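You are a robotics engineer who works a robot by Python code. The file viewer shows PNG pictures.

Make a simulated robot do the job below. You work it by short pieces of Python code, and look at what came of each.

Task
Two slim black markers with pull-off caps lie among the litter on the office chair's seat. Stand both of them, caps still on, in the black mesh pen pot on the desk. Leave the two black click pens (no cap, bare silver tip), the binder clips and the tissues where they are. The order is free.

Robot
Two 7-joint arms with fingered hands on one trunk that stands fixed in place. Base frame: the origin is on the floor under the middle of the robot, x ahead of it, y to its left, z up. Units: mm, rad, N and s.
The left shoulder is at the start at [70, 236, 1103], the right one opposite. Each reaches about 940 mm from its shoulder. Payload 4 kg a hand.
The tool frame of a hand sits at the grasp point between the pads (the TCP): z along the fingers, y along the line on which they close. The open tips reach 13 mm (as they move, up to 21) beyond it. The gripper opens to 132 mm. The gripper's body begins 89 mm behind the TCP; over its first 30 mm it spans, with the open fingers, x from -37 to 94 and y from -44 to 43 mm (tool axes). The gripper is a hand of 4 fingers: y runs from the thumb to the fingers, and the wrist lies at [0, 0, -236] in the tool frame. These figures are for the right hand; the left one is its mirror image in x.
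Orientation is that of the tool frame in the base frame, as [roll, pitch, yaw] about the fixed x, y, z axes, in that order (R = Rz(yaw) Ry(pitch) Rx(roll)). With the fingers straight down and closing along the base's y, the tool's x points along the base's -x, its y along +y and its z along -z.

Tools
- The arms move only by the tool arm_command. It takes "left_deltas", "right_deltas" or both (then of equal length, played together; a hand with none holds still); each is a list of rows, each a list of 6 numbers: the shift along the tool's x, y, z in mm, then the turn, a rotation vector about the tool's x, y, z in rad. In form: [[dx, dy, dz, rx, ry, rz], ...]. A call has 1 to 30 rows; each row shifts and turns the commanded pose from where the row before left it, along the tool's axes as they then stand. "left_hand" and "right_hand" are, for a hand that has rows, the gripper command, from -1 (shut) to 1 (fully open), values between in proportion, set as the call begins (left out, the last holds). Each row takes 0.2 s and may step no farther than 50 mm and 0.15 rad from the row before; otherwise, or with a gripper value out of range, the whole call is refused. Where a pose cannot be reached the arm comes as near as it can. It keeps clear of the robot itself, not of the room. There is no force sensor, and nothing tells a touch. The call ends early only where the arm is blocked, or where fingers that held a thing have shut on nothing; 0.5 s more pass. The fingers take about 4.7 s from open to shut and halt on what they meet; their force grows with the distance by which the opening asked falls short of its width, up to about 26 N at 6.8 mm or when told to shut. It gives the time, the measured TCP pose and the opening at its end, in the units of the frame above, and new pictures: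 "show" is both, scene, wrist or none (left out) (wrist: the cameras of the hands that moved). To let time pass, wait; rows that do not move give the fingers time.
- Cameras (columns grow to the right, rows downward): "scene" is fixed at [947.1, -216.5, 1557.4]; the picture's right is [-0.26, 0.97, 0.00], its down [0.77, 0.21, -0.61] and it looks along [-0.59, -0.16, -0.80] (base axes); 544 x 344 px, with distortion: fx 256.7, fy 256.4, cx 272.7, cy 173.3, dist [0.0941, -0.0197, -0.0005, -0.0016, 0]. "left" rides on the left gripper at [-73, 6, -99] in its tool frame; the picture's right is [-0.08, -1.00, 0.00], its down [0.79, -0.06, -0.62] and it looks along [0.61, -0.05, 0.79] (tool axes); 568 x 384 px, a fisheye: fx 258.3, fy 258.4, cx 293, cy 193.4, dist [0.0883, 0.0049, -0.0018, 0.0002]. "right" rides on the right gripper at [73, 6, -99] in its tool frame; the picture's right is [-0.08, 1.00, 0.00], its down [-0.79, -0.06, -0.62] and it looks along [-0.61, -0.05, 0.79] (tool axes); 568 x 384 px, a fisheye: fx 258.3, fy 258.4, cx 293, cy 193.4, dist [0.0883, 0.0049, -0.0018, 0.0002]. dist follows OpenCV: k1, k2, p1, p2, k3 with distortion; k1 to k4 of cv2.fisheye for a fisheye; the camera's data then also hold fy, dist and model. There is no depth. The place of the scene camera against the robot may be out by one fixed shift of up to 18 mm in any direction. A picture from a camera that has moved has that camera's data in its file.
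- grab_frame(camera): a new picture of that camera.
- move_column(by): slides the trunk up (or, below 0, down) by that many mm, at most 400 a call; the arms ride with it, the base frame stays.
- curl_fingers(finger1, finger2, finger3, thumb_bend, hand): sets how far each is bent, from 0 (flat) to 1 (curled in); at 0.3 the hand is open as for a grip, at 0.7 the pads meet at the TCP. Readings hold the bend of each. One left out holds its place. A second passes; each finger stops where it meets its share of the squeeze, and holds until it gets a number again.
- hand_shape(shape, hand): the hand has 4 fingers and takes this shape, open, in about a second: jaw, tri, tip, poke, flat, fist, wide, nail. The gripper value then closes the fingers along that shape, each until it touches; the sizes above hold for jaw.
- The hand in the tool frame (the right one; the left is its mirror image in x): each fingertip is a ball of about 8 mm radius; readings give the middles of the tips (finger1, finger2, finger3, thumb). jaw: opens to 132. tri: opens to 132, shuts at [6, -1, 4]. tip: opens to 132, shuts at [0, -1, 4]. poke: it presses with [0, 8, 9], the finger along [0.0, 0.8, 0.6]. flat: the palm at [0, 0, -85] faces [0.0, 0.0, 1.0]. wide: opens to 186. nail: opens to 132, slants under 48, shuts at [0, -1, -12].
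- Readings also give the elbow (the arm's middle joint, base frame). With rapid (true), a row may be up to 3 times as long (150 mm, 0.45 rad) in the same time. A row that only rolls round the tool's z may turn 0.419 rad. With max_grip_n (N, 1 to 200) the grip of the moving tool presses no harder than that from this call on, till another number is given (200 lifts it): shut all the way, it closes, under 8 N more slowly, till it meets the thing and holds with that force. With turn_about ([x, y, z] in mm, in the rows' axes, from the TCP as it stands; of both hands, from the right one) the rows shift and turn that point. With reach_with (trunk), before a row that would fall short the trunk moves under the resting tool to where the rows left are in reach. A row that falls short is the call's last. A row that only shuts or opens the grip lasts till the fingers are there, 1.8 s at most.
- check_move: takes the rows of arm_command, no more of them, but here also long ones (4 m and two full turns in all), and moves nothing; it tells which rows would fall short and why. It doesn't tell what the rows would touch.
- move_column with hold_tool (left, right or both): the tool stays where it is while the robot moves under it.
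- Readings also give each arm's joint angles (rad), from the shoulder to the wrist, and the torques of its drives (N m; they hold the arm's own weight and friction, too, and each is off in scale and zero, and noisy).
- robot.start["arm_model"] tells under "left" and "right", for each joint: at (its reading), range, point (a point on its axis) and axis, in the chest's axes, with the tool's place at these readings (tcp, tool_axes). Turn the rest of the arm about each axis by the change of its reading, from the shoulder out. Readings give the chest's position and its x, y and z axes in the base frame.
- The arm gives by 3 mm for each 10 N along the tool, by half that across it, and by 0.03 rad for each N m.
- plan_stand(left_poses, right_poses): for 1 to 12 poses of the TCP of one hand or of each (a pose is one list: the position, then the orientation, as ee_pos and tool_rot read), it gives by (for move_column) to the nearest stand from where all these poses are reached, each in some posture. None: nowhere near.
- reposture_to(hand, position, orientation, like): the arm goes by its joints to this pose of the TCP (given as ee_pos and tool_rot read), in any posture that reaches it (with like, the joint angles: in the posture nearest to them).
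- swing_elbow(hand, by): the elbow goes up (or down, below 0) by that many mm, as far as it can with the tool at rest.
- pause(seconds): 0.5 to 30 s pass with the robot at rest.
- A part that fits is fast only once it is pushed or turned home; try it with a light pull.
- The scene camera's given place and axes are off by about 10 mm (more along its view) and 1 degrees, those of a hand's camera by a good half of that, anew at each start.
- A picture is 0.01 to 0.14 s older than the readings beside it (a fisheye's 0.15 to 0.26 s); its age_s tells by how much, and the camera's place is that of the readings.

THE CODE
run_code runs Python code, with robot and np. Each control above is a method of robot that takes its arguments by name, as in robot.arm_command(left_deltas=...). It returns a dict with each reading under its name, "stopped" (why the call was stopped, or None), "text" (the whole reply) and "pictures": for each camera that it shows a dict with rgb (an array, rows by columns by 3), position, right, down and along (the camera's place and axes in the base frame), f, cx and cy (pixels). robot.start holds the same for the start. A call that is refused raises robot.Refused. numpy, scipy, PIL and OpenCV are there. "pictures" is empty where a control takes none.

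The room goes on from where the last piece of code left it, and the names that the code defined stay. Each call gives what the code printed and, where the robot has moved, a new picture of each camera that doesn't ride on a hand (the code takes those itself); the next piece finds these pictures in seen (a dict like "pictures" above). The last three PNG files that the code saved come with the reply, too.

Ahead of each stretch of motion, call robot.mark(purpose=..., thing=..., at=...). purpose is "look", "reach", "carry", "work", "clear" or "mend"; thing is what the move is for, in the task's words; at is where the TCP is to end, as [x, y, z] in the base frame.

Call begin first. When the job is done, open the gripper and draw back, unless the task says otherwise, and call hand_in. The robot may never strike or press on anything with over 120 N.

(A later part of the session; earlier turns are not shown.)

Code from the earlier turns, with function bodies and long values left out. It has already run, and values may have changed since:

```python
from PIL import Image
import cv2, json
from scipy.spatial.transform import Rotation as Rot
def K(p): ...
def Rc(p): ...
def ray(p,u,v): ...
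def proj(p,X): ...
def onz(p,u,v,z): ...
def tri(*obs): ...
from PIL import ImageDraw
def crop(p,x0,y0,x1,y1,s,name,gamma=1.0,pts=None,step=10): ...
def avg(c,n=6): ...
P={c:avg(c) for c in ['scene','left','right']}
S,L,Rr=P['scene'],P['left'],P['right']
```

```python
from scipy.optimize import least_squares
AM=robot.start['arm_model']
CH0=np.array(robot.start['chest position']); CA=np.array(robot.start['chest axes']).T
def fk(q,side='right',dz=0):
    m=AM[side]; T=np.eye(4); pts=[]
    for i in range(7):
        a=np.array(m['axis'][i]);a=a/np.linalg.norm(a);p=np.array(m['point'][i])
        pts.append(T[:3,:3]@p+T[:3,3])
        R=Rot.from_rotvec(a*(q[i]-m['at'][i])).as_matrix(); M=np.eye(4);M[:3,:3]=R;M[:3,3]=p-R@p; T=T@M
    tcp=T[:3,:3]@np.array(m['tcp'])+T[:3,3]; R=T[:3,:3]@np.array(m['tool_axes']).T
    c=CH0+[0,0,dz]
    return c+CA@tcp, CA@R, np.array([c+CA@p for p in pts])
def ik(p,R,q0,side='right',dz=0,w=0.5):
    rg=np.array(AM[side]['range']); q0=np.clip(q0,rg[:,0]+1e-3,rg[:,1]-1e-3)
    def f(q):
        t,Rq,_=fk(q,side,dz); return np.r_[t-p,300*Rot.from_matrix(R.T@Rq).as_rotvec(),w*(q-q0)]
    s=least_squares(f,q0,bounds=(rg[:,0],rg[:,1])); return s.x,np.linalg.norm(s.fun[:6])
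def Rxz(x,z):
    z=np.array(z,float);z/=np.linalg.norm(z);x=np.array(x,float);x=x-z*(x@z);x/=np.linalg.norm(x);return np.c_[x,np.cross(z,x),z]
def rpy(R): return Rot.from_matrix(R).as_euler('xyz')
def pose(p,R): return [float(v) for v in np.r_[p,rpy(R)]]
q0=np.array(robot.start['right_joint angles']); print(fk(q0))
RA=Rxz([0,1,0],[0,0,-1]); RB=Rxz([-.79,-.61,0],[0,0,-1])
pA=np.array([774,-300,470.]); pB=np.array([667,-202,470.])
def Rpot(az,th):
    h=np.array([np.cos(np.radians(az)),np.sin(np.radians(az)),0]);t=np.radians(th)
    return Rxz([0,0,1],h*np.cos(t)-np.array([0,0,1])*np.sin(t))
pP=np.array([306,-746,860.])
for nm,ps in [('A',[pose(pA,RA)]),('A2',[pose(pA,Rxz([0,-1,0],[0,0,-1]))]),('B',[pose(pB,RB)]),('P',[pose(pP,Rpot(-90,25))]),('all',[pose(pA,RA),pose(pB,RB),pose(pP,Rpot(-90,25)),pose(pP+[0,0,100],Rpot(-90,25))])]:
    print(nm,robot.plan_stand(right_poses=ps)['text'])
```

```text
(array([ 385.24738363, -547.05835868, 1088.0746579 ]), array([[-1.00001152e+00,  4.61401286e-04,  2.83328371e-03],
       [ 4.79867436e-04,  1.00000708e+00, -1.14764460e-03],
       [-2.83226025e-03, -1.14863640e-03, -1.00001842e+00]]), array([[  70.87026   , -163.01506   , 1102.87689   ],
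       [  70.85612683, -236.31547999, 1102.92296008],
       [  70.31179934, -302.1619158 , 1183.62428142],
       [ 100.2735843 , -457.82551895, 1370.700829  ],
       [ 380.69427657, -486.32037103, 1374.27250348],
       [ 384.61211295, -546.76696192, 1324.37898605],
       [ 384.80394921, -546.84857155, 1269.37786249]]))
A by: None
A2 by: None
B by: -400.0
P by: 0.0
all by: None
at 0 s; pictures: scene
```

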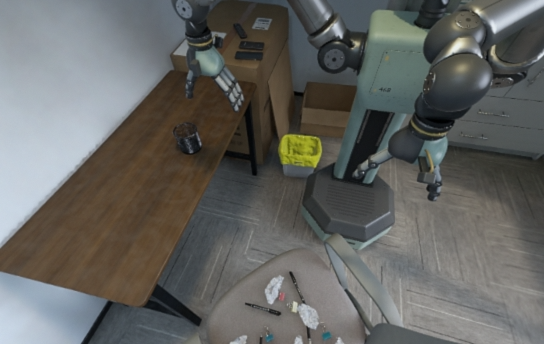

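```python
def RAt(t,s=1): t=np.radians(t); return Rxz([0,s,0],[np.sin(t),0,-np.cos(t)])
for s in (1,-1):
  for t in (2,4,6,8,10,14,18,25):
    print(s,t,robot.plan_stand(right_poses=[pose(pA,RAt(t,s))])['text'])
rng=np.random.default_rng(0); rg=np.array(AM['right']['range'])
for dz in (-300,-350,-400,-450):
  for t in (0,3,6,10):
    q,e=ik(pA,RAt(t),q0,dz=dz); print(dz,t,q.round(2),round(e,1),fk(q,dz=dz)[2][3].round())
```

```text
1 2 by: None
1 4 by: None
1 6 by: None
1 8 by: None
1 10 by: -400.0
1 14 by: -400.0
1 18 by: -400.0
1 25 by: -400.0
-1 2 by: None
-1 4 by: None
-1 6 by: None
-1 8 by: None
-1 10 by: -400.0
-1 14 by: -400.0
-1 18 by: -400.0
-1 25 by: -400.0
-300 0 [-1.15  2.57  0.69  1.28 -0.79  0.43  2.37] 113.3 [ 357. -409.  904.]
-300 3 [-1.15  2.57  0.69  1.29 -0.76  0.4   2.38] 104.1 [ 357. -409.  904.]
-300 6 [-1.15  2.57  0.68  1.3  -0.73  0.36  2.4 ] 95.2 [ 357. -409.  903.]
-300 10 [-1.15  2.57  0.67  1.32 -0.7   0.32  2.41] 83.7 [ 357. -409.  903.]
-350 0 [-1.15  2.57  0.81  1.22 -0.94  0.44  2.29] 102.9 [ 357. -406.  857.]
-350 3 [-1.15  2.57  0.81  1.23 -0.92  0.41  2.3 ] 93.1 [ 357. -407.  857.]
-350 6 [-1.15  2.57  0.8   1.23 -0.89  0.38  2.31] 83.4 [ 357. -407.  856.]
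-350 10 [-1.15  2.57  0.8   1.25 -0.86  0.34  2.33] 70.9 [ 357. -407.  856.]
-400 0 [-1.15  2.57  0.94  1.15 -1.11  0.43  2.2 ] 98.1 [ 357. -404.  810.]
-400 3 [-1.15  2.57  0.94  1.16 -1.08  0.4   2.21] 87.7 [ 357. -404.  810.]
-400 6 [-1.15  2.57  0.94  1.17 -1.06  0.38  2.22] 77.5 [ 357. -404.  810.]
-400 10 [-1.15  2.57  0.93  1.18 -1.02  0.34  2.24] 64.1 [ 357. -404.  810.]
-450 0 [-1.15  2.57  1.09  1.09 -1.27  0.38  2.11] 98.3 [ 357. -402.  764.]
-450 3 [-1.15  2.57  1.09  1.09 -1.24  0.36  2.12] 87.6 [ 357. -402.  764.]
-450 6 [-1.15  2.57  1.08  1.1  -1.22  0.34  2.13] 77.0 [ 357. -402.  764.]
-450 10 [-1.15  2.57  1.08  1.11 -1.19  0.31  2.15] 63.1 [ 357. -402.  764.]
at 0 s; pictures: scene
```

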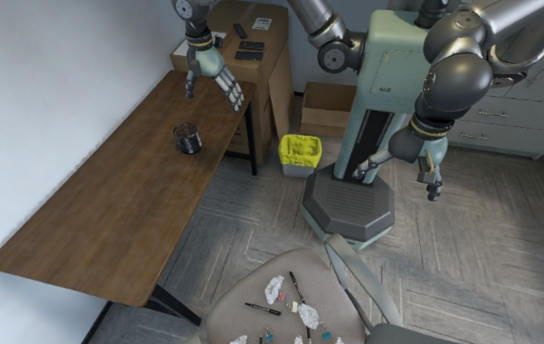

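```python
def sols(p,R,dz,n=40,side='right',tol=3):
    out=[]
    for i in range(n):
        q,e=ik(p,R,rng.uniform(rg[:,0],rg[:,1]),side,dz,w=0.3)
        out.append((e,q))
    out.sort(key=lambda a:a[0]); best=out[0][0]
    return [(e,q) for e,q in out if e<best+tol]
def show(nm,p,R,dz,n=25):
    print(nm); ss=sorted(sols(p,R,dz,n),key=lambda a:a[1][2])
    for e,q in ss[::max(1,len(ss)//8)]: print('  ',round(e,1),q.round(2),fk(q,dz=dz)[2][3].round(),fk(q,dz=dz)[2][4].round())
for t in (0,4,8): show('A%d'%t,pA,RAt(t),-400)
show('B',pB,RB,-400)
show('P',pP,Rpot(-90,25),-400)
show('P',pP,Rpot(-60,25),-400)
```

```text
A0
   0.0 [ 1.47  0.06 -0.02  0.2   0.27 -1.68 -0.33] [ 419. -257.  700.] [ 700. -275.  698.]
   0.0 [ 1.49  0.06 -0.02  0.17  0.28 -1.66 -0.34] [ 419. -257.  706.] [ 700. -274.  699.]
   0.0 [ 1.41  0.08 -0.01  0.32  0.15 -1.74 -0.22] [ 418. -262.  679.] [ 699. -283.  693.]
   0.0 [ 1.56  0.11  0.    0.03 -0.15 -1.59  0.05] [ 417. -274.  730.] [ 696. -304.  705.]
   0.0 [ 1.49  0.12  0.03  0.16 -0.28 -1.66  0.15] [ 417. -278.  707.] [ 697. -312.  699.]
A4
   0.0 [ 1.25  0.08 -0.01  0.63  0.17 -1.82 -0.24] [ 410. -264.  625.] [ 685. -282.  681.]
A8
   0.0 [ 1.23  0.07 -0.12  0.68  0.64 -1.81 -0.63] [ 408. -257.  615.] [ 683. -255.  677.]
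   0.0 [ 1.18  0.08 -0.06  0.77  0.39 -1.83 -0.42] [ 403. -262.  601.] [ 675. -269.  675.]
   0.0 [ 1.18  0.08 -0.06  0.77  0.39 -1.83 -0.41] [ 403. -262.  600.] [ 675. -270.  675.]
   0.0 [ 1.16  0.08  0.07  0.81 -0.05 -1.83 -0.05] [ 400. -267.  593.] [ 669. -296.  673.]
   0.0 [ 1.16  0.08  0.08  0.81 -0.08 -1.83 -0.03] [ 400. -267.  593.] [ 669. -298.  673.]
   0.0 [ 1.17  0.08  0.11  0.8  -0.22 -1.83  0.08] [ 401. -268.  595.] [ 669. -306.  673.]
   0.0 [ 1.2   0.09  0.19  0.73 -0.51 -1.82  0.32] [ 404. -273.  606.] [ 672. -324.  675.]
   0.0 [ 1.25  0.11  0.22  0.63 -0.73 -1.8   0.52] [ 407. -281.  623.] [ 678. -338.  677.]
B
   0.0 [ 2.12  0.18 -2.57  1.2  -0.9   0.8   0.36] [ 379. -282.  860.] [ 619. -172.  761.]
   0.0 [ 2.06  0.22 -2.43  1.15 -1.07  0.73  0.25] [ 385. -292.  844.] [ 626. -170.  765.]
   0.0 [ 1.94  0.27 -2.16  1.04 -1.34  0.55  0.06] [ 395. -305.  811.] [ 640. -171.  773.]
   0.0 [ 1.87  0.29 -1.99  0.97 -1.47  0.42 -0.02] [ 400. -310.  792.] [ 648. -176.  778.]
   0.0 [ 1.87  0.29 -1.99  0.97 -1.47  0.42 -0.02] [ 400. -310.  792.] [ 648. -176.  778.]
   0.0 [ 1.87  0.29 -1.99  0.97 -1.47  0.42 -0.02] [ 400. -310.  792.] [ 648. -176.  778.]
   0.0 [ 1.87  0.29 -1.99  0.97 -1.47  0.42 -0.02] [ 400. -310.  792.] [ 648. -176.  778.]
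   0.0 [ 1.87  0.29 -1.99  0.97 -1.47  0.42 -0.02] [ 400. -310.  792.] [ 648. -176.  778.]
   0.0 [ 1.87  0.29 -1.99  0.97 -1.47  0.42 -0.02] [ 400. -310.  792.] [ 648. -176.  778.]
   0.0 [ 1.9  -0.4   2.05  0.98  1.45  0.44  1.95] [ 389. -126.  795.] [ 650. -231.  777.]
   0.0 [ 2.11 -0.3   2.57  1.17  0.98  0.77  1.63] [ 374. -150.  853.] [ 626. -238.  763.]
   0.0 [ 2.11 -0.3   2.57  1.17  0.98  0.77  1.63] [ 374. -150.  853.] [ 626. -238.  763.]
   0.0 [ 2.11 -0.3   2.57  1.17  0.98  0.77  1.63] [ 374. -150.  853.] [ 626. -238.  763.]
P
   0.0 [ 1.69  0.2   0.57  1.79  1.47 -0.15 -0.41] [ 403. -320.  770.] [ 317. -464.  997.]
   0.0 [ 1.69  0.2   0.57  1.79  1.47 -0.15 -0.41] [ 403. -320.  770.] [ 317. -464.  997.]
   0.0 [ 1.7   0.18  0.59  1.79  1.44 -0.14 -0.41] [ 403. -315.  773.] [ 316. -463.  997.]
   0.0 [ 1.89 -0.04  0.87  1.84  1.09  0.05 -0.52] [ 394. -246.  833.] [ 303. -460.  991.]
   0.0 [ 2.2  -0.22  1.26  1.89  0.64  0.2  -0.71] [ 344. -189.  914.] [ 294. -458.  983.]
   0.0 [ 2.35 -0.26  1.44  1.91  0.43  0.24 -0.8 ] [ 312. -178.  948.] [ 293. -457.  980.]
P
   0.0 [ 0.76  2.57 -0.48  1.95 -1.05 -0.1  -2.13] [-103. -438.  928.] [ 161. -504.  999.]
   0.0 [ 0.78  2.52 -0.45  1.94 -1.11 -0.12 -2.15] [-103. -450.  917.] [ 161. -505. 1000.]
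   0.0 [ 0.87  2.36 -0.35  1.91 -1.3  -0.21 -2.21] [ -94. -488.  880.] [ 158. -510. 1004.]
   0.0 [ 0.9   2.3  -0.32  1.9  -1.38 -0.25 -2.23] [ -87. -501.  866.] [ 157. -512. 1006.]
   0.0 [ 0.94  2.23 -0.27  1.89 -1.47 -0.3  -2.26] [ -77. -517.  849.] [ 156. -515. 1008.]
   0.0 [ 0.94  2.23 -0.27  1.89 -1.47 -0.3  -2.26] [ -77. -517.  849.] [ 156. -515. 1008.]
   0.0 [ 2.15  0.13  0.86  1.89  1.47 -0.3  -1.15] [ 346. -304.  906.] [ 177. -505. 1011.]
   0.0 [ 2.15  0.13  0.86  1.89  1.47 -0.3  -1.15] [ 346. -304.  906.] [ 177. -505. 1011.]
   0.0 [ 2.16  0.12  0.87  1.89  1.46 -0.29 -1.16] [ 345. -302.  909.] [ 177. -505. 1010.]
   0.0 [ 2.97 -0.13  1.71  1.99  0.43  0.07 -1.52] [ 135. -223. 1045.] [ 162. -497.  988.]
at 0 s; pictures: none, as the robot has not moved
```

```python
qd=np.array([1.1,0.1,0,0.9,0,-1.7,0.])
uB=np.array([-.79,-.61,0]);uB/=np.linalg.norm(uB)
def RBt(t): t=np.radians(t); return Rxz(uB,-uB*np.sin(t)+np.array([0,0,-np.cos(t)]))
for dz in (-200,-250,-300,-350,-400):
  for t in (0,10,20):
    q,e=ik(pB,RBt(t),qd+[0,0,0,0,0,0,-2],dz=dz); print('B',dz,t,q.round(2),round(e,1),fk(q,dz=dz)[2][3].round(),fk(q,dz=dz)[2][4].round())
  for t in (0,4,8,12):
    q,e=ik(pA,RAt(t),qd,dz=dz); print('  A',dz,t,q.round(2),round(e,1),fk(q,dz=dz)[2][3].round())
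r=robot.check_move(left_deltas=[[80,240,0,0,0,0]]); print(r['text']); print(r.keys())
r=robot.check_move(right_deltas=[[-250,330,150,0,0,-0.65]]); print(r['text'])
```

```text
B -200 0 [ 0.67 -0.04 -0.02  1.14 -0.09 -1.81 -2.1 ] 0.0 [ 312. -222.  651.] [ 591. -212.  688.]
B -200 10 [ 0.57 -0.09  0.11  1.31 -0.12 -1.74 -2.17] 0.0 [ 283. -209.  628.] [ 560. -229.  679.]
B -200 20 [ 0.49 -0.17  0.27  1.43 -0.17 -1.64 -2.25] 0.0 [ 259. -185.  614.] [ 529. -246.  666.]
  A -200 0 [ 1.2   0.08  0.03  0.18 -0.   -1.34 -0.09] 19.3 [ 405. -267.  808.]
  A -200 4 [ 1.2   0.09  0.04  0.18 -0.   -1.29 -0.09] 6.9 [ 405. -267.  806.]
  A -200 8 [ 1.05  0.08  0.06  0.45 -0.04 -1.37 -0.06] 0.0 [ 387. -267.  759.]
  A -200 12 [ 0.93  0.08  0.07  0.67 -0.05 -1.39 -0.06] 0.0 [ 367. -266.  721.]
B -250 0 [ 0.71 -0.05 -0.01  1.22 -0.08 -1.93 -2.11] 0.0 [ 321. -219.  610.] [ 594. -210.  679.]
B -250 10 [ 0.61 -0.09  0.1   1.38 -0.09 -1.85 -2.19] 0.0 [ 295. -207.  587.] [ 563. -227.  671.]
B -250 20 [ 0.53 -0.18  0.25  1.51 -0.12 -1.76 -2.28] 0.0 [ 271. -183.  573.] [ 533. -242.  658.]
  A -250 0 [ 1.27  0.09  0.03  0.18 -0.   -1.43 -0.09] 9.8 [ 411. -267.  781.]
  A -250 4 [ 1.17  0.09  0.04  0.38 -0.03 -1.48 -0.07] 0.0 [ 401. -268.  746.]
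  A -250 8 [ 1.02  0.08  0.06  0.64 -0.04 -1.53 -0.06] 0.0 [ 383. -266.  700.]
  A -250 12 [ 0.93  0.07  0.08  0.8  -0.05 -1.53 -0.06] 0.0 [ 368. -265.  672.]
B -300 0 [ 0.76 -0.04 -0.04  1.25  0.   -2.01 -2.17] 8.3 [ 334. -221.  574.] [ 599. -206.  667.]
B -300 10 [ 0.67 -0.1   0.1   1.44 -0.07 -1.96 -2.19] 0.0 [ 309. -206.  550.] [ 567. -226.  663.]
B -300 20 [ 0.59 -0.17  0.23  1.57 -0.08 -1.87 -2.29] 0.0 [ 287. -183.  534.] [ 537. -240.  651.]
  A -300 0 [ 1.34  0.09  0.02  0.18 -0.   -1.52 -0.09] 3.1 [ 415. -267.  755.]
  A -300 4 [ 1.15  0.09  0.05  0.55 -0.04 -1.63 -0.06] 0.0 [ 399. -268.  690.]
  A -300 8 [ 1.05  0.08  0.07  0.74 -0.04 -1.65 -0.06] 0.0 [ 386. -266.  657.]
  A -300 12 [ 0.97  0.07  0.08  0.88 -0.04 -1.64 -0.07] 0.0 [ 374. -264.  632.]
B -350 0 [ 0.85 -0.04 -0.04  1.2   0.   -2.01 -2.17] 36.8 [ 352. -220.  547.] [ 614. -205.  649.]
B -350 10 [ 0.73 -0.08  0.07  1.45  0.   -2.01 -2.23] 16.3 [ 325. -209.  515.] [ 573. -222.  648.]
B -350 20 [ 0.66 -0.16  0.21  1.6  -0.04 -1.98 -2.29] 0.0 [ 306. -186.  500.] [ 542. -239.  644.]
  A -350 0 [ 1.36  0.09  0.02  0.29 -0.02 -1.65 -0.07] 0.0 [ 415. -268.  710.]
  A -350 4 [ 1.19  0.09  0.05  0.62 -0.04 -1.74 -0.06] 0.0 [ 403. -267.  652.]
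  A -350 8 [ 1.09  0.08  0.06  0.8  -0.04 -1.75 -0.07] 0.0 [ 392. -266.  621.]
  A -350 12 [ 1.02  0.07  0.08  0.93 -0.04 -1.74 -0.07] 0.0 [ 382. -264.  598.]
B -400 0 [ 0.98 -0.05 -0.03  1.08  0.   -2.01 -2.17] 62.3 [ 376. -219.  536.] [ 638. -204.  640.]
B -400 10 [ 0.8  -0.09  0.06  1.43  0.   -2.01 -2.22] 43.6 [ 341. -209.  484.] [ 582. -220.  629.]
B -400 20 [ 0.72 -0.15  0.17  1.61  0.   -2.01 -2.29] 19.5 [ 321. -189.  465.] [ 547. -234.  627.]
  A -400 0 [ 1.4   0.09  0.02  0.35 -0.02 -1.75 -0.07] 0.0 [ 417. -268.  674.]
  A -400 4 [ 1.25  0.09  0.04  0.64 -0.03 -1.82 -0.06] 0.0 [ 409. -268.  623.]
  A -400 8 [ 1.16  0.08  0.06  0.81 -0.03 -1.83 -0.07] 0.0 [ 400. -266.  593.]
  A -400 12 [ 1.09  0.08  0.07  0.94 -0.03 -1.82 -0.07] 0.0 [ 392. -265.  569.]
every row is in reach
left fingertips at the last pose, as now bent (base frame): [[499.0, 261.0, 1074.0], [476.0, 261.0, 1074.0], [453.0, 261.0, 1074.0], [476.0, 111.0, 1075.0]]
dict_keys(['stopped', 'text', 'every row is in reach', 'left fingertips at the last pose, as now bent (base frame)', 'pictures'])
right hand would fall short: row 1 (row 1: joint 2, 5 at its end (1 is at the shoulder); short by 86.0 mm and 0.122 rad; another posture of the arm reaches the last pose; with reach_with the robot looks for a place from which the rows are in reach)
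right fingertips at the last pose, as now bent (base frame): [[573.0, -172.0, 932.0], [592.0, -159.0, 932.0], [610.0, -145.0, 932.0], [682.0, -277.0, 933.0]]
at 0 s; pictures: scene
```

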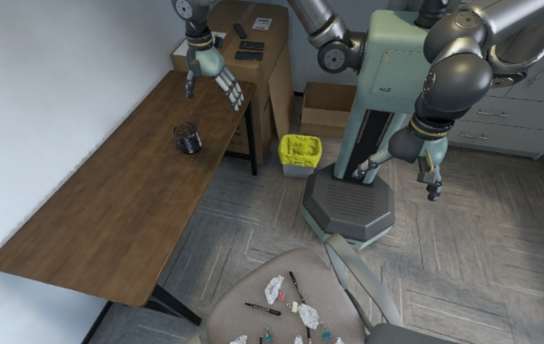

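```python
state=robot.start
def cur(side='right'):
    return np.array(state[side+'_ee_pos']),Rot.from_euler('xyz',state[side+'_tool_rot']).as_matrix()
def delta(p0,R0,p1,R1): return [float(v) for v in np.r_[R0.T@(np.array(p1)-p0),Rot.from_matrix(R0.T@R1).as_rotvec()]]
for dz in (150,200,250,300,350):
    print(dz,'B',[(t,robot.plan_stand(right_poses=[pose(pB+[0,0,dz],RBt(t))])['by']) for t in (0,5,10,20)],'A',[(t,robot.plan_stand(right_poses=[pose(pA+[0,0,dz],RAt(t))])['by']) for t in (4,8,12,16)])
p0,R0=cur()
for dz in (250,300):
  for nm,p,R in [('B0',pB,RBt(0)),('B10',pB,RBt(10)),('A2',pA,RAt(2)),('A5',pA,RAt(5)),('A8',pA,RAt(8))]:
    print(dz,nm,robot.check_move(right_deltas=[delta(p0,R0,p+[0,0,dz],R)])['text'].split('\n')[0])
```

```text
150 B [(0, -200.0), (5, -200.0), (10, -200.0), (20, -100.0)] A [(4, None), (8, None), (12, -200.0), (16, -200.0)]
200 B [(0, -200.0), (5, -200.0), (10, -200.0), (20, -100.0)] A [(4, None), (8, None), (12, -200.0), (16, -200.0)]
250 B [(0, -100.0), (5, -100.0), (10, -100.0), (20, 0.0)] A [(4, None), (8, None), (12, -100.0), (16, -100.0)]
300 B [(0, -100.0), (5, -100.0), (10, -100.0), (20, 0.0)] A [(4, None), (8, None), (12, -100.0), (16, -100.0)]
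350 B [(0, 0.0), (5, 0.0), (10, 0.0), (20, 0.0)] A [(4, None), (8, None), (12, 0.0), (16, 0.0)]
250 B0 right hand would fall short: row 1 (row 1: joint 1, 2 at its end (1 is at the shoulder); short by 130.0 mm and 0.14 rad; another posture of the arm reaches the last pose; with reach_with the robot looks for a place from which the rows are in reach)
250 B10 right hand would fall short: row 1 (row 1: joint 1, 2 at its end (1 is at the shoulder); short by 85.0 mm and 0.087 rad; another posture of the arm reaches the last pose; with reach_with the robot looks for a place from which the rows are in reach)
250 A2 right hand would fall short: row 1 (row 1: joint 1, 2 at its end (1 is at the shoulder); short by 183.0 mm and 0.489 rad; the last pose is in reach with the trunk moved by -50.0 mm; with reach_with the robot looks for a place from which the rows are in reach)
250 A5 right hand would fall short: row 1 (row 1: joint 1, 2 at its end (1 is at the shoulder); short by 168.0 mm and 0.454 rad; another posture of the arm reaches the last pose; with reach_with the robot looks for a place from which the rows are in reach)
250 A8 right hand would fall short: row 1 (row 1: joint 1, 2 at its end (1 is at the shoulder); short by 152.0 mm and 0.419 rad; another posture of the arm reaches the last pose; with reach_with the robot looks for a place from which the rows are in reach)
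300 B0 right hand would fall short: row 1 (row 1: joint 1, 2 at its end (1 is at the shoulder); short by 113.0 mm and 0.14 rad; another posture of the arm reaches the last pose; with reach_with the robot looks for a place from which the rows are in reach)
300 B10 right hand would fall short: row 1 (row 1: joint 1, 2 at its end (1 is at the shoulder); short by 61.0 mm and 0.087 rad; another posture of the arm reaches the last pose; with reach_with the robot looks for a place from which the rows are in reach)
300 A2 right hand would fall short: row 1 (row 1: joint 1, 2 at its end (1 is at the shoulder); short by 171.0 mm and 0.489 rad; another posture of the arm reaches the last pose; with reach_with the robot looks for a place from which the rows are in reach)
300 A5 right hand would fall short: row 1 (row 1: joint 1, 2 at its end (1 is at the shoulder); short by 152.0 mm and 0.436 rad; another posture of the arm reaches the last pose; with reach_with the robot looks for a place from which the rows are in reach)
300 A8 right hand would fall short: row 1 (row 1: joint 1, 2 at its end (1 is at the shoulder); short by 137.0 mm and 0.384 rad; another posture of the arm reaches the last pose; with reach_with the robot looks for a place from which the rows are in reach)
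at 0 s; pictures: scene
```

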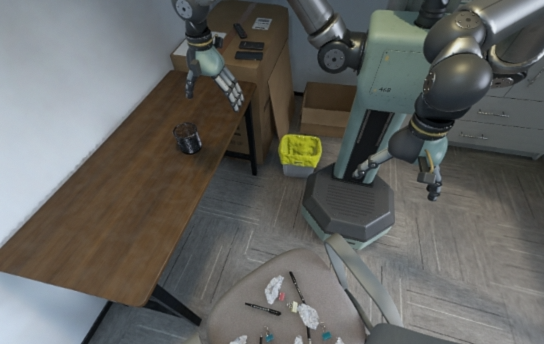

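```python
from scipy.spatial.transform import Slerp
def line(p0,R0,p1,R1,n=None,v=40,w=0.12,ease=True):
    p1=np.array(p1,float); rv=Rot.from_matrix(R0.T@R1).as_rotvec()
    need=max(np.linalg.norm(p1-p0)/v,np.linalg.norm(rv)/w)
    if n is None: n=int(np.ceil(need))+(2 if ease else 0)
    n=max(n,1); wt=np.ones(n)
    if ease and n>=4: wt[0]=wt[-1]=.35; wt[1]=wt[-2]=.75
    s=np.cumsum(wt)/wt.sum()
    return [(p0+(p1-p0)*t,R0@Rot.from_rotvec(rv*t).as_matrix()) for t in s]
def rows(p0,R0,path):
    out=[]
    for p,R in path: out.append(delta(p0,R0,p,R)); p0,R0=np.array(p),R
    return out
hB=np.array([667,-202,720.])
qh,e=ik(hB,RBt(0),qd+[0,0,0,0,0,0,-2]); print(qh.round(2),e)
for s in np.linspace(0,1,11):
    t,R,pts=fk(q0+(qh-q0)*s); print(t.round(),R[:,2].round(2),pts[3].round(),pts[5].round())
pl,Rl=cur('left'); RL=Rxz([.45,-.89,0],[0,0,-1]); pL=np.array([520,130,1079.])
lr=rows(pl,Rl,line(pl,Rl,pL,RL,w=.14)); print(len(lr),robot.check_move(left_deltas=lr)['text'])
```

```text
[ 0.71 -0.05 -0.01  1.22 -0.08 -1.93 -2.11] 0.0010419198442504006
[ 385. -547. 1088.] [ 0. -0. -1.] [ 100. -458. 1371.] [ 385. -547. 1324.]
[ 438. -605. 1043.] [ 0.23 -0.03 -0.97] [  86. -517. 1309.] [ 384. -599. 1273.]
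[ 501. -647. 1002.] [ 0.46 -0.06 -0.89] [  83. -559. 1235.] [ 394. -633. 1211.]
[ 564. -676.  966.] [ 0.64 -0.12 -0.76] [  92. -581. 1154.] [ 413. -647. 1146.]
[ 619. -692.  931.] [ 0.74 -0.22 -0.63] [ 113. -581. 1072.] [ 443. -641. 1081.]
[ 661. -691.  890.] [ 0.76 -0.33 -0.56] [ 144. -560.  996.] [ 482. -613. 1023.]
[ 691. -664.  838.] [ 0.7  -0.42 -0.58] [ 183. -519.  932.] [ 526. -565.  975.]
[ 709. -602.  781.] [ 0.58 -0.45 -0.68] [ 225. -460.  885.] [ 572. -497.  942.]
[ 715. -500.  732.] [ 0.43 -0.37 -0.82] [ 266. -388.  857.] [ 614. -411.  927.]
[ 703. -361.  707.] [ 0.23 -0.21 -0.95] [ 299. -306.  849.] [ 648. -311.  931.]
[ 667. -202.  720.] [-0.  0. -1.] [ 321. -219.  860.] [ 667. -202.  956.]
17 every row is in reach
left fingertips at the last pose, as now bent (base frame): [[441.0, 118.0, 1074.0], [451.0, 97.0, 1074.0], [461.0, 77.0, 1074.0], [585.0, 165.0, 1075.0]]
at 0 s; pictures: scene
```

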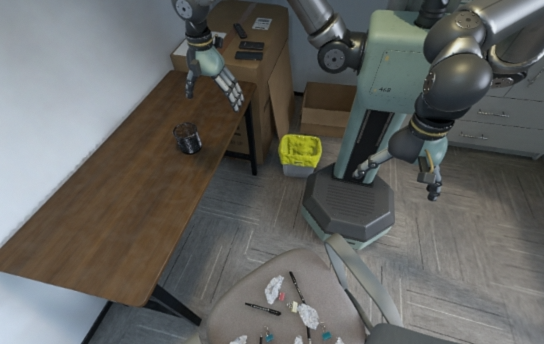

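```python
OBS=[]
def snap(c='right',n=4):
    p=avg(c,n); p['state']=state; p['cam']=c; OBS.append(p); return p
for c in ('left','right'): P[c]['state']=robot.start
def rep(side='right'):
    print('t',state['t'],'stopped',state['stopped'],'pos',state[side+'_ee_pos'],'rot',state[side+'_tool_rot'],'w',state[side+'_grip_width']); print(' q',state[side+'_joint angles'],'tq',state[side+'_joint torques'],'elbow',state[side+'_elbow'],'chest',state['chest position']); print(' tips',state[side+'_fingertips'],state[side+'_bend'])
robot.mark(purpose='reach',thing='slim black marker (near one)',at=[667,-202,470])
state=robot.hand_shape(shape='nail',hand='right'); rep()
n0=snap()
robot.mark(purpose='clear',thing='office chair (left hand out of the way)',at=[520,130,1079])
state=robot.arm_command(left_deltas=lr,right_deltas=[[0]*6]*len(lr),right_hand=-0.62); rep('left'); rep()
n1=snap(); l1=snap('left')
crop(n1,0,0,568,384,3,'a.png',.7,step=20); crop(l1,0,0,568,384,3,'b.png',.8,step=20)
hB=pB+uB*25+[0,0,260+95]
qh,e=ik(hB,RBt(24),qd+[0,0,0,0,0,0,-2]); print(qh.round(2),e)
q0=np.array(state['right_joint angles'])
for s in np.linspace(0,1,11):
    t,R,pts=fk(q0+(qh-q0)*s); print(t.round(),R[:,2].round(2),pts[3].round(),pts[5].round())
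```

```text
t 0.9 stopped None pos [387.9, -548.5, 1086.0] rot [3.14, -0.002, -3.141] w 131.8
 q [0.005, 2.459, -0.077, 1.611, -1.45, 0.883, 0.059] tq [7.64, 13.19, 4.59, -5.99, 0.08, -0.06, -0.37] elbow [100.6, -455.5, 1369.4] chest [4.0, -3.1, 1102.6]
 tips [[22.3, 100.6, -11.0], [0.0, 74.4, 5.3], [-22.6, 101.1, -11.1], [-0.7, -75.5, 3.8]] [0.02, 0.3, 0.02, 0.25]
t 5.5 stopped None pos [516.4, 131.7, 1078.9] rot [-3.139, 0.0, -1.103] w 131.7
 q [2.574, 0.298, -2.208, 1.602, -1.319, 0.927, 0.003] tq [18.49, 1.93, 1.82, -5.95, -0.23, 0.34, -0.08] elbow [265.7, 315.0, 1378.9] chest [2.3, -1.2, 1103.2]
 tips [[-22.8, 73.6, 4.9], [0.4, 73.7, 4.7], [22.7, 73.6, 5.3], [0.4, -76.3, 3.1]] [0.3, 0.3, 0.3, 0.3]
t 5.5 stopped None pos [386.1, -545.5, 1088.1] rot [3.14, -0.002, -3.141] w 24.2
 q [0.009, 2.459, -0.077, 1.614, -1.452, 0.885, 0.059] tq [7.01, 12.75, 5.61, -6.13, 0.01, -0.09, -0.33] elbow [97.3, -455.0, 1370.0] chest [2.3, -1.2, 1103.2]
 tips [[23.4, 101.3, -12.4], [0.2, 20.2, -10.8], [-22.6, 102.0, -12.7], [-0.5, -21.4, -12.0]] [0.01, 0.68, 0.01, 0.51]
[ 0.61 -0.2   0.28  1.73 -0.03 -2.   -2.37] 0.0016473871689798882
[ 384. -547. 1089.] [ 0.  0. -1.] [ 100. -457. 1371.] [ 384. -547. 1325.]
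[ 441. -584. 1033.] [ 0.22 -0.   -0.98] [  88. -519. 1306.] [ 390. -583. 1264.]
[ 514. -598.  993.] [ 0.46  0.   -0.89] [  86. -562. 1227.] [ 404. -598. 1202.]
[ 587. -597.  974.] [ 0.69 -0.02 -0.73] [  96. -582. 1141.] [ 425. -594. 1146.]
[ 647. -593.  971.] [ 0.84 -0.08 -0.54] [ 116. -579. 1054.] [ 449. -574. 1099.]
[ 687. -589.  968.] [ 0.89 -0.2  -0.4 ] [ 145. -552.  974.] [ 476. -541. 1063.]
[ 707. -578.  951.] [ 0.87 -0.33 -0.37] [ 180. -503.  907.] [ 503. -500. 1039.]
[ 712. -545.  913.] [ 0.78 -0.4  -0.48] [ 217. -436.  857.] [ 527. -451. 1026.]
[ 706. -474.  865.] [ 0.67 -0.32 -0.67] [ 251. -356.  829.] [ 547. -397. 1023.]
[ 686. -361.  828.] [ 0.52 -0.09 -0.85] [ 277. -267.  823.] [ 563. -339. 1028.]
[ 647. -217.  825.] [ 0.32  0.25 -0.91] [ 291. -176.  839.] [ 571. -276. 1041.]
at 6 s; pictures: scene, a.png, b.png
```

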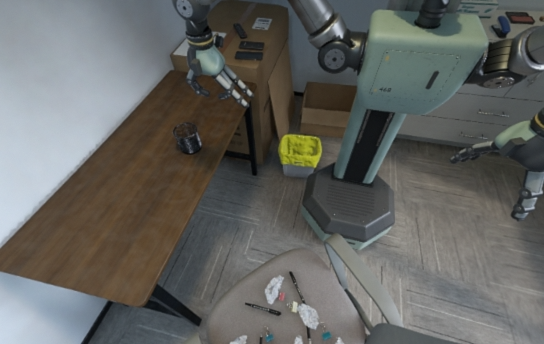

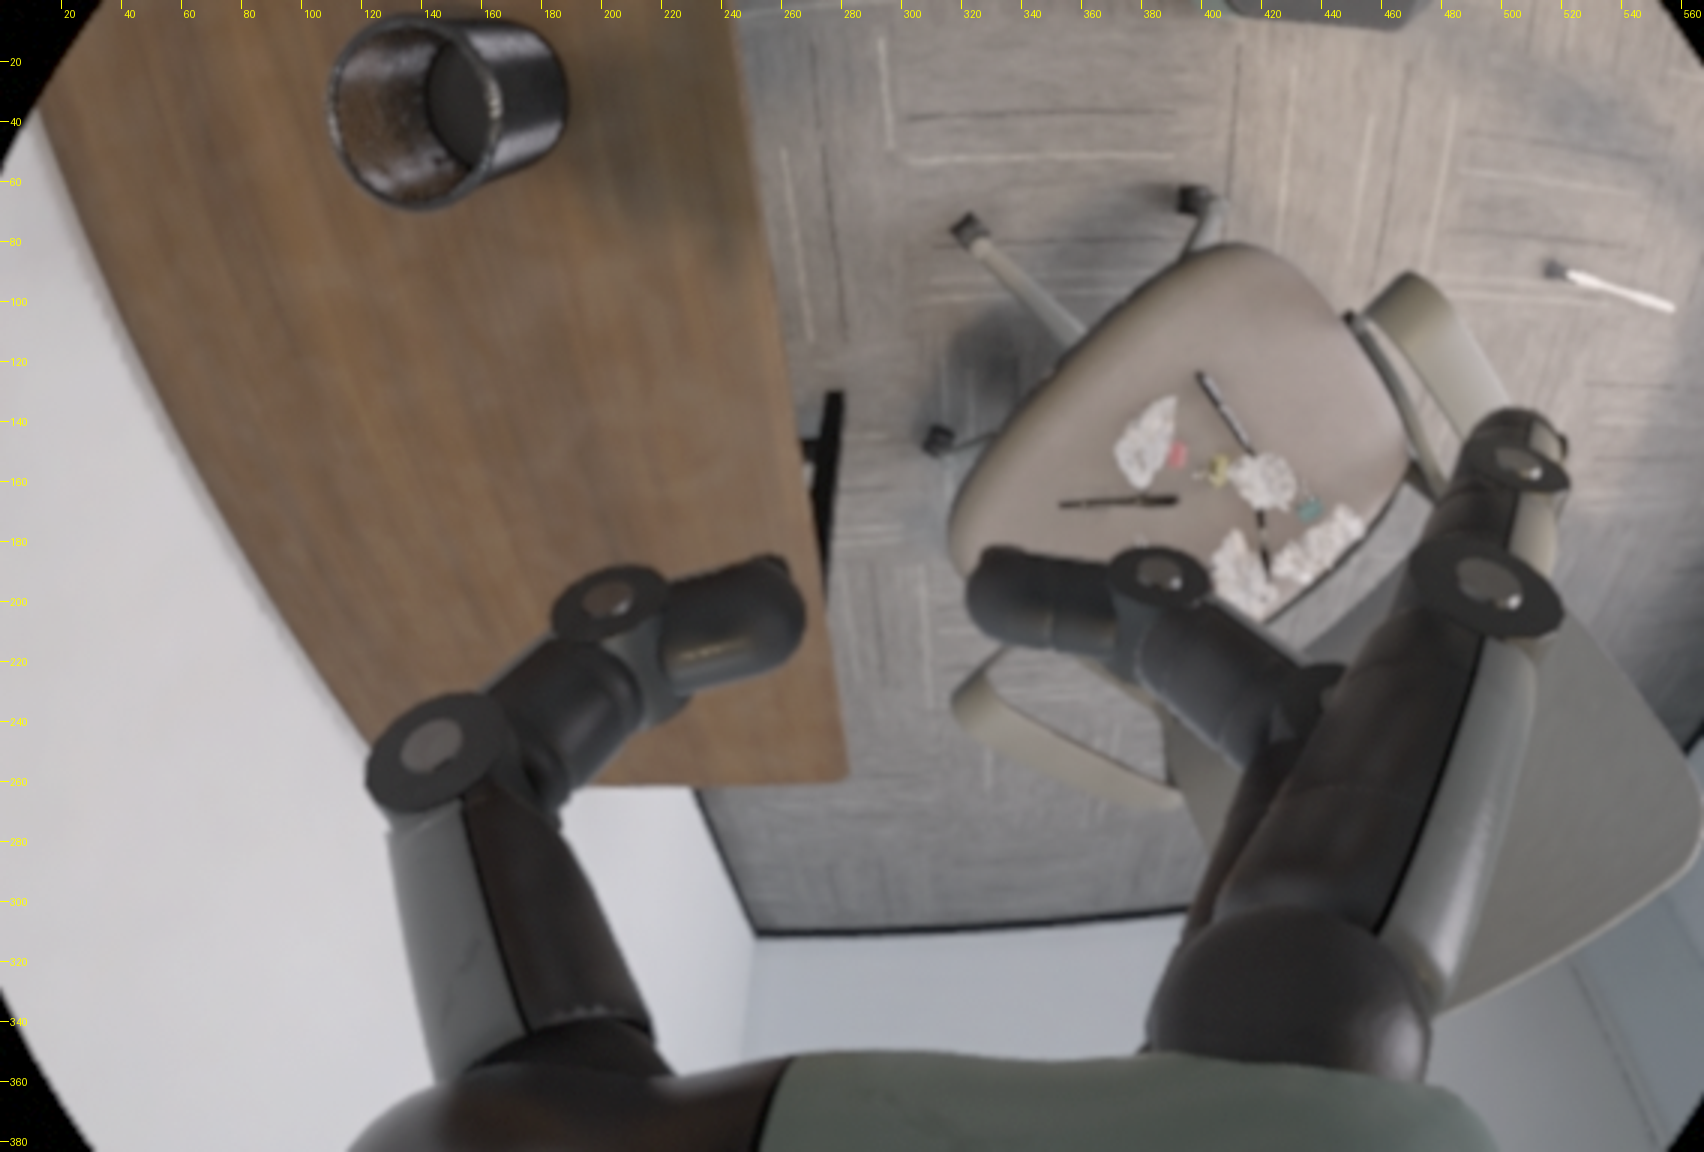

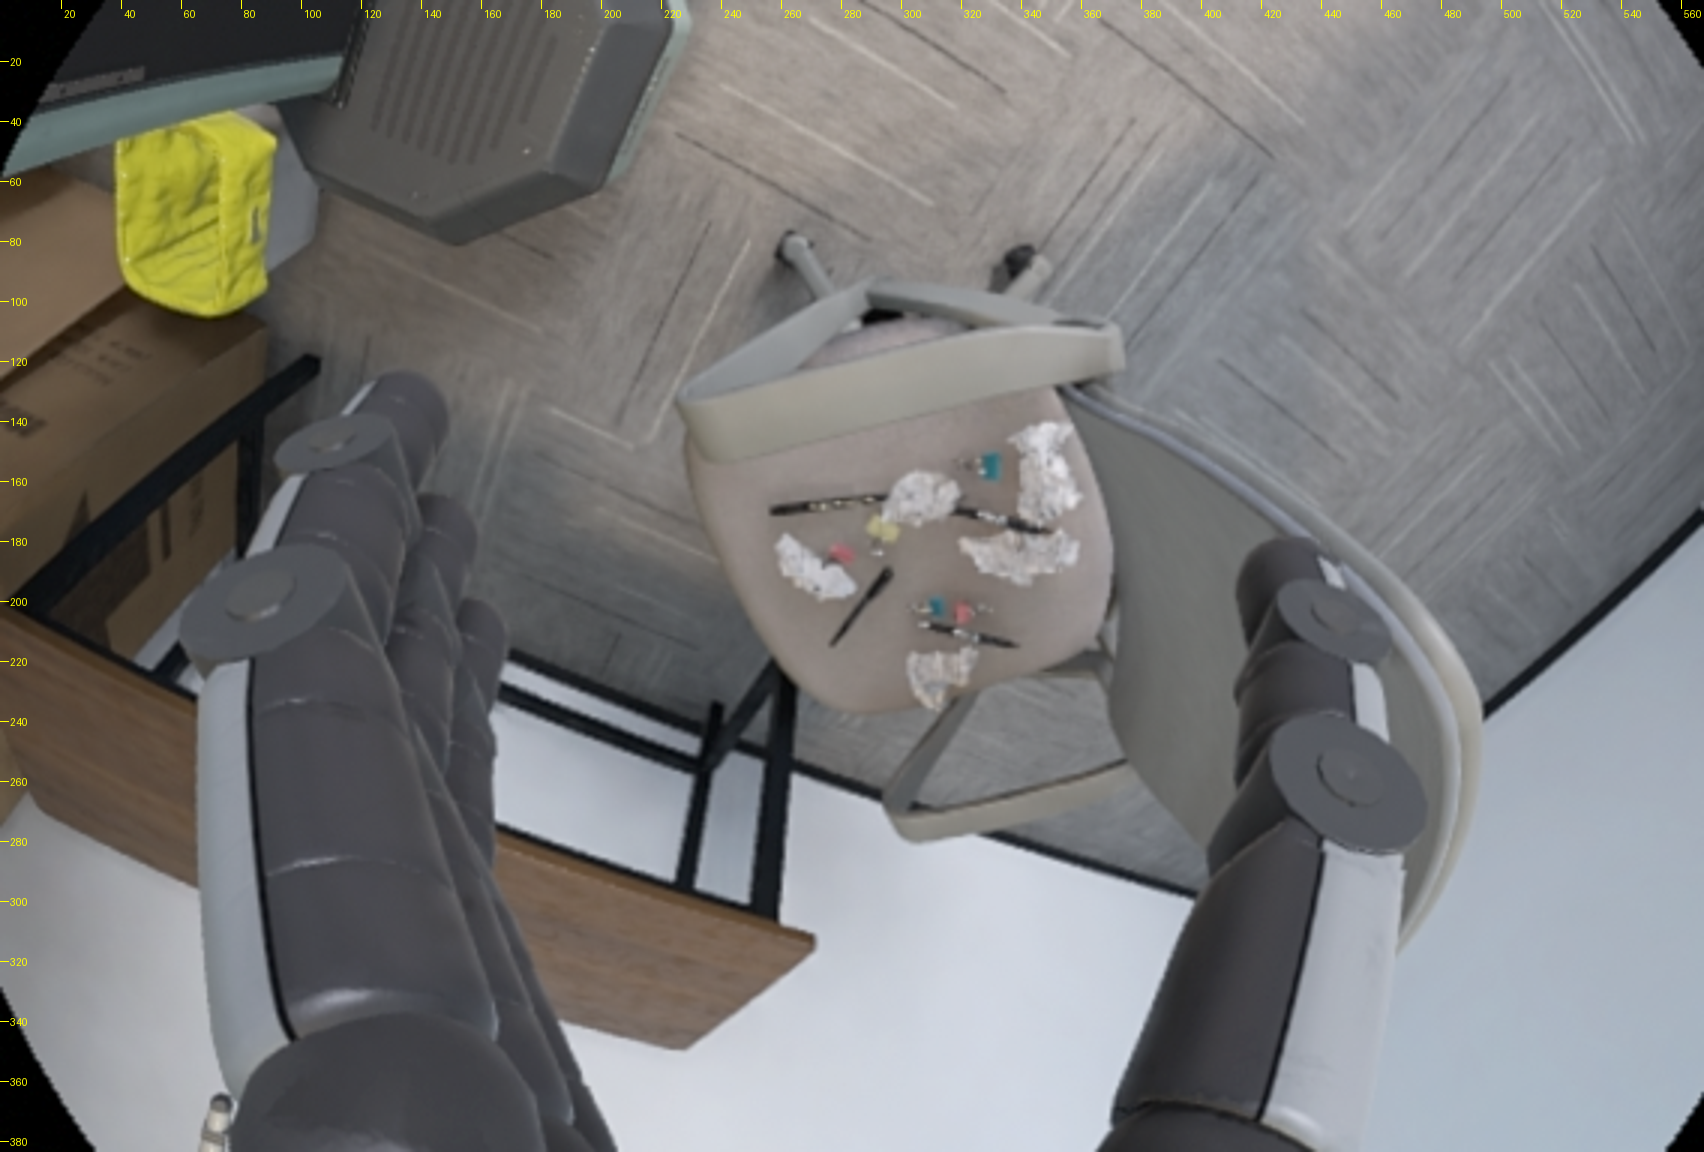

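```python
def tool2base(st,X,side='right'):
    return np.array(st[side+'_ee_pos'])+np.atleast_2d(np.array(X,float))@Rot.from_euler('xyz',st[side+'_tool_rot']).as_matrix().T
tp=proj(n1,tool2base(state,state['right_fingertips'])); print(tp)
crop(n1,220,165,370,240,10,'a.png',.5,pts=tp)
crop(l1,215,90,385,245,8,'b.png',.9)
```

```text
[[516.97096851 144.12860196]
 [340.84076897 194.04047694]
 [484.98505528 219.70960128]
 [246.62894125 202.78653677]]
at 6 s; pictures: a.png, b.png
```

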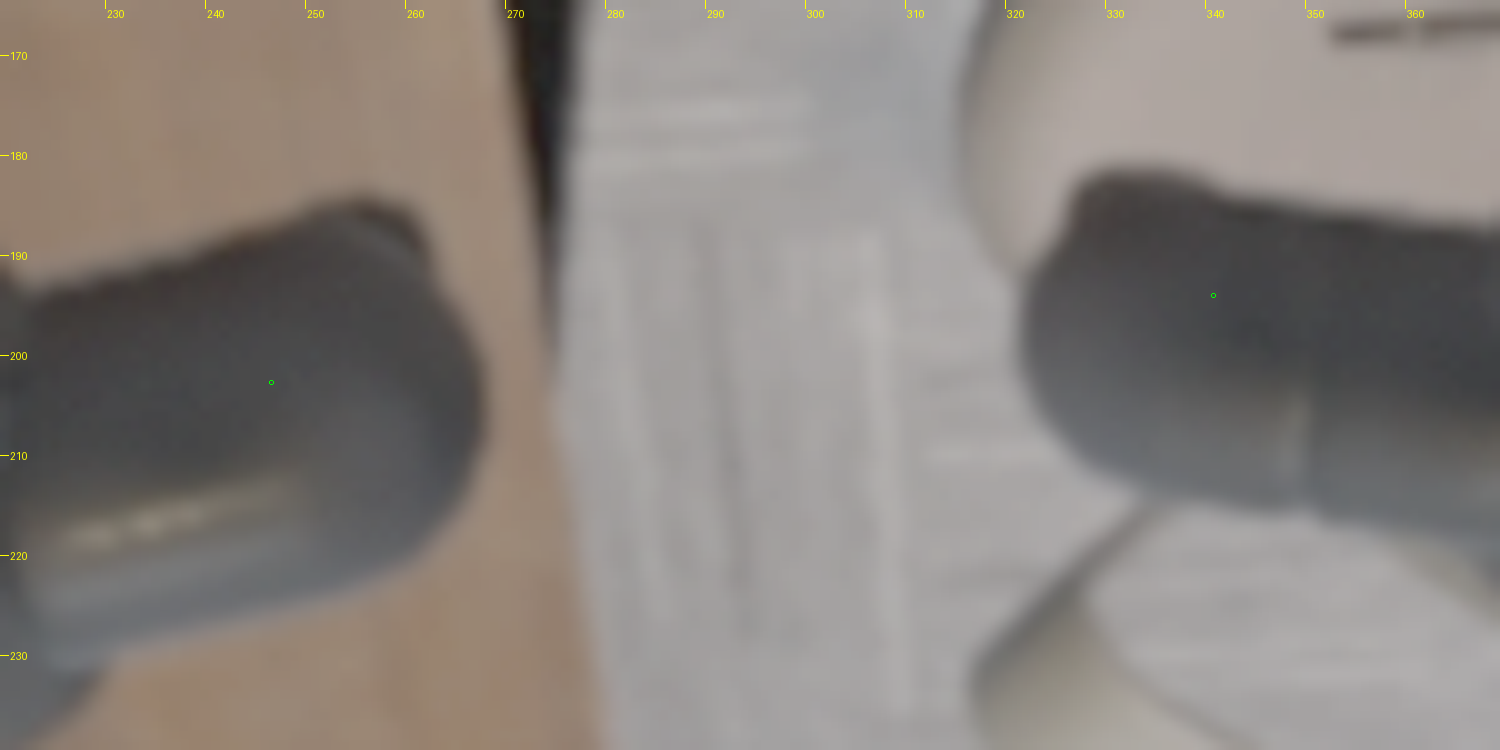

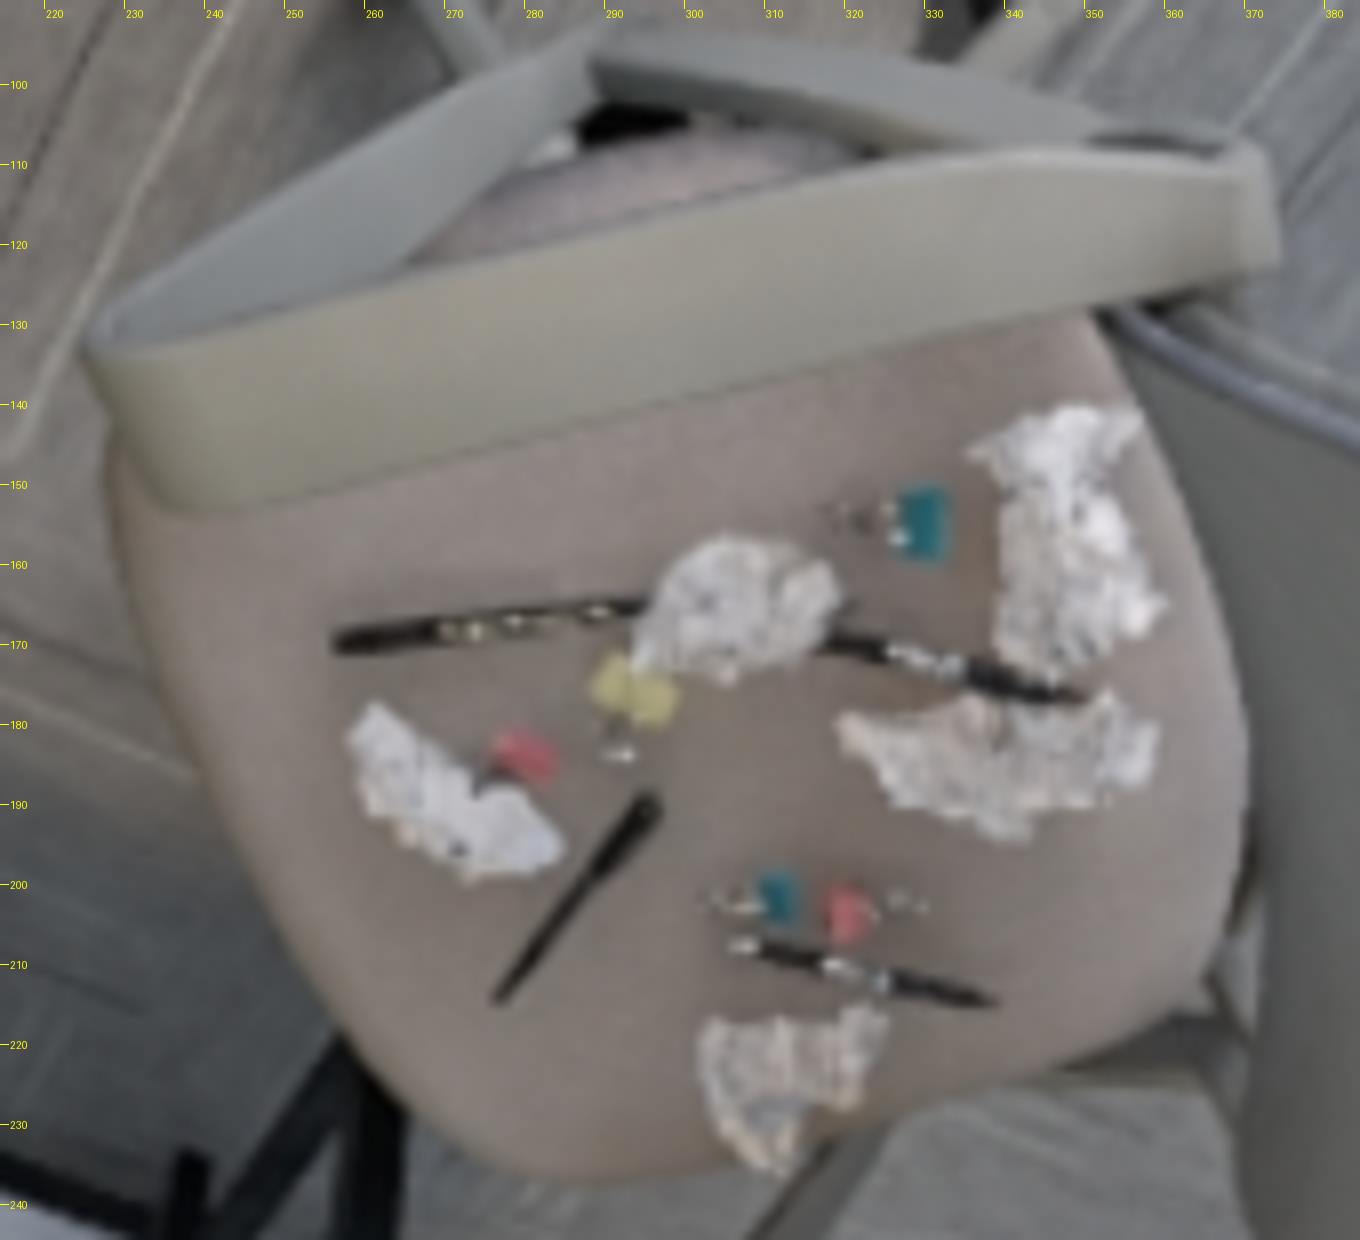

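```python
hB=pB+uB*20+[0,0,230+90]
RhB=RBt(20)
qh,e=ik(hB,RhB,qd+[0,0,0,0,0,0,-2]); print(qh.round(2),e)
robot.mark(purpose='reach',thing='slim black marker (near one)',at=[667,-202,470])
try:
    state=robot.reposture_to(hand='right',position=[float(v) for v in hB],orientation=[float(v) for v in rpy(RhB)],like=[float(v) for v in qh]); rep()
    n2=snap(); crop(n2,0,0,568,384,3,'a.png',.8,step=20)
except robot.Refused as ex: print('refused',ex)
```

```text
[ 0.58 -0.17  0.24  1.65 -0.06 -1.95 -2.32] 0.0015714611593667445
t 12.3 stopped None pos [651.2, -214.1, 789.1] rot [3.14, 0.348, -2.487] w 24.5
 q [0.586, -0.188, 0.271, 1.662, -0.129, -1.96, -2.278] tq [16.75, -1.32, -3.87, 6.8, -0.17, 0.2, -0.35] elbow [284.6, -178.5, 835.1] chest [2.3, 0.1, 1102.7]
 tips [[23.4, 101.3, -12.4], [0.2, 20.2, -10.8], [-22.6, 102.0, -12.7], [-0.5, -21.4, -12.0]] [0.01, 0.68, 0.01, 0.51]
at 12 s; pictures: scene, a.png
```

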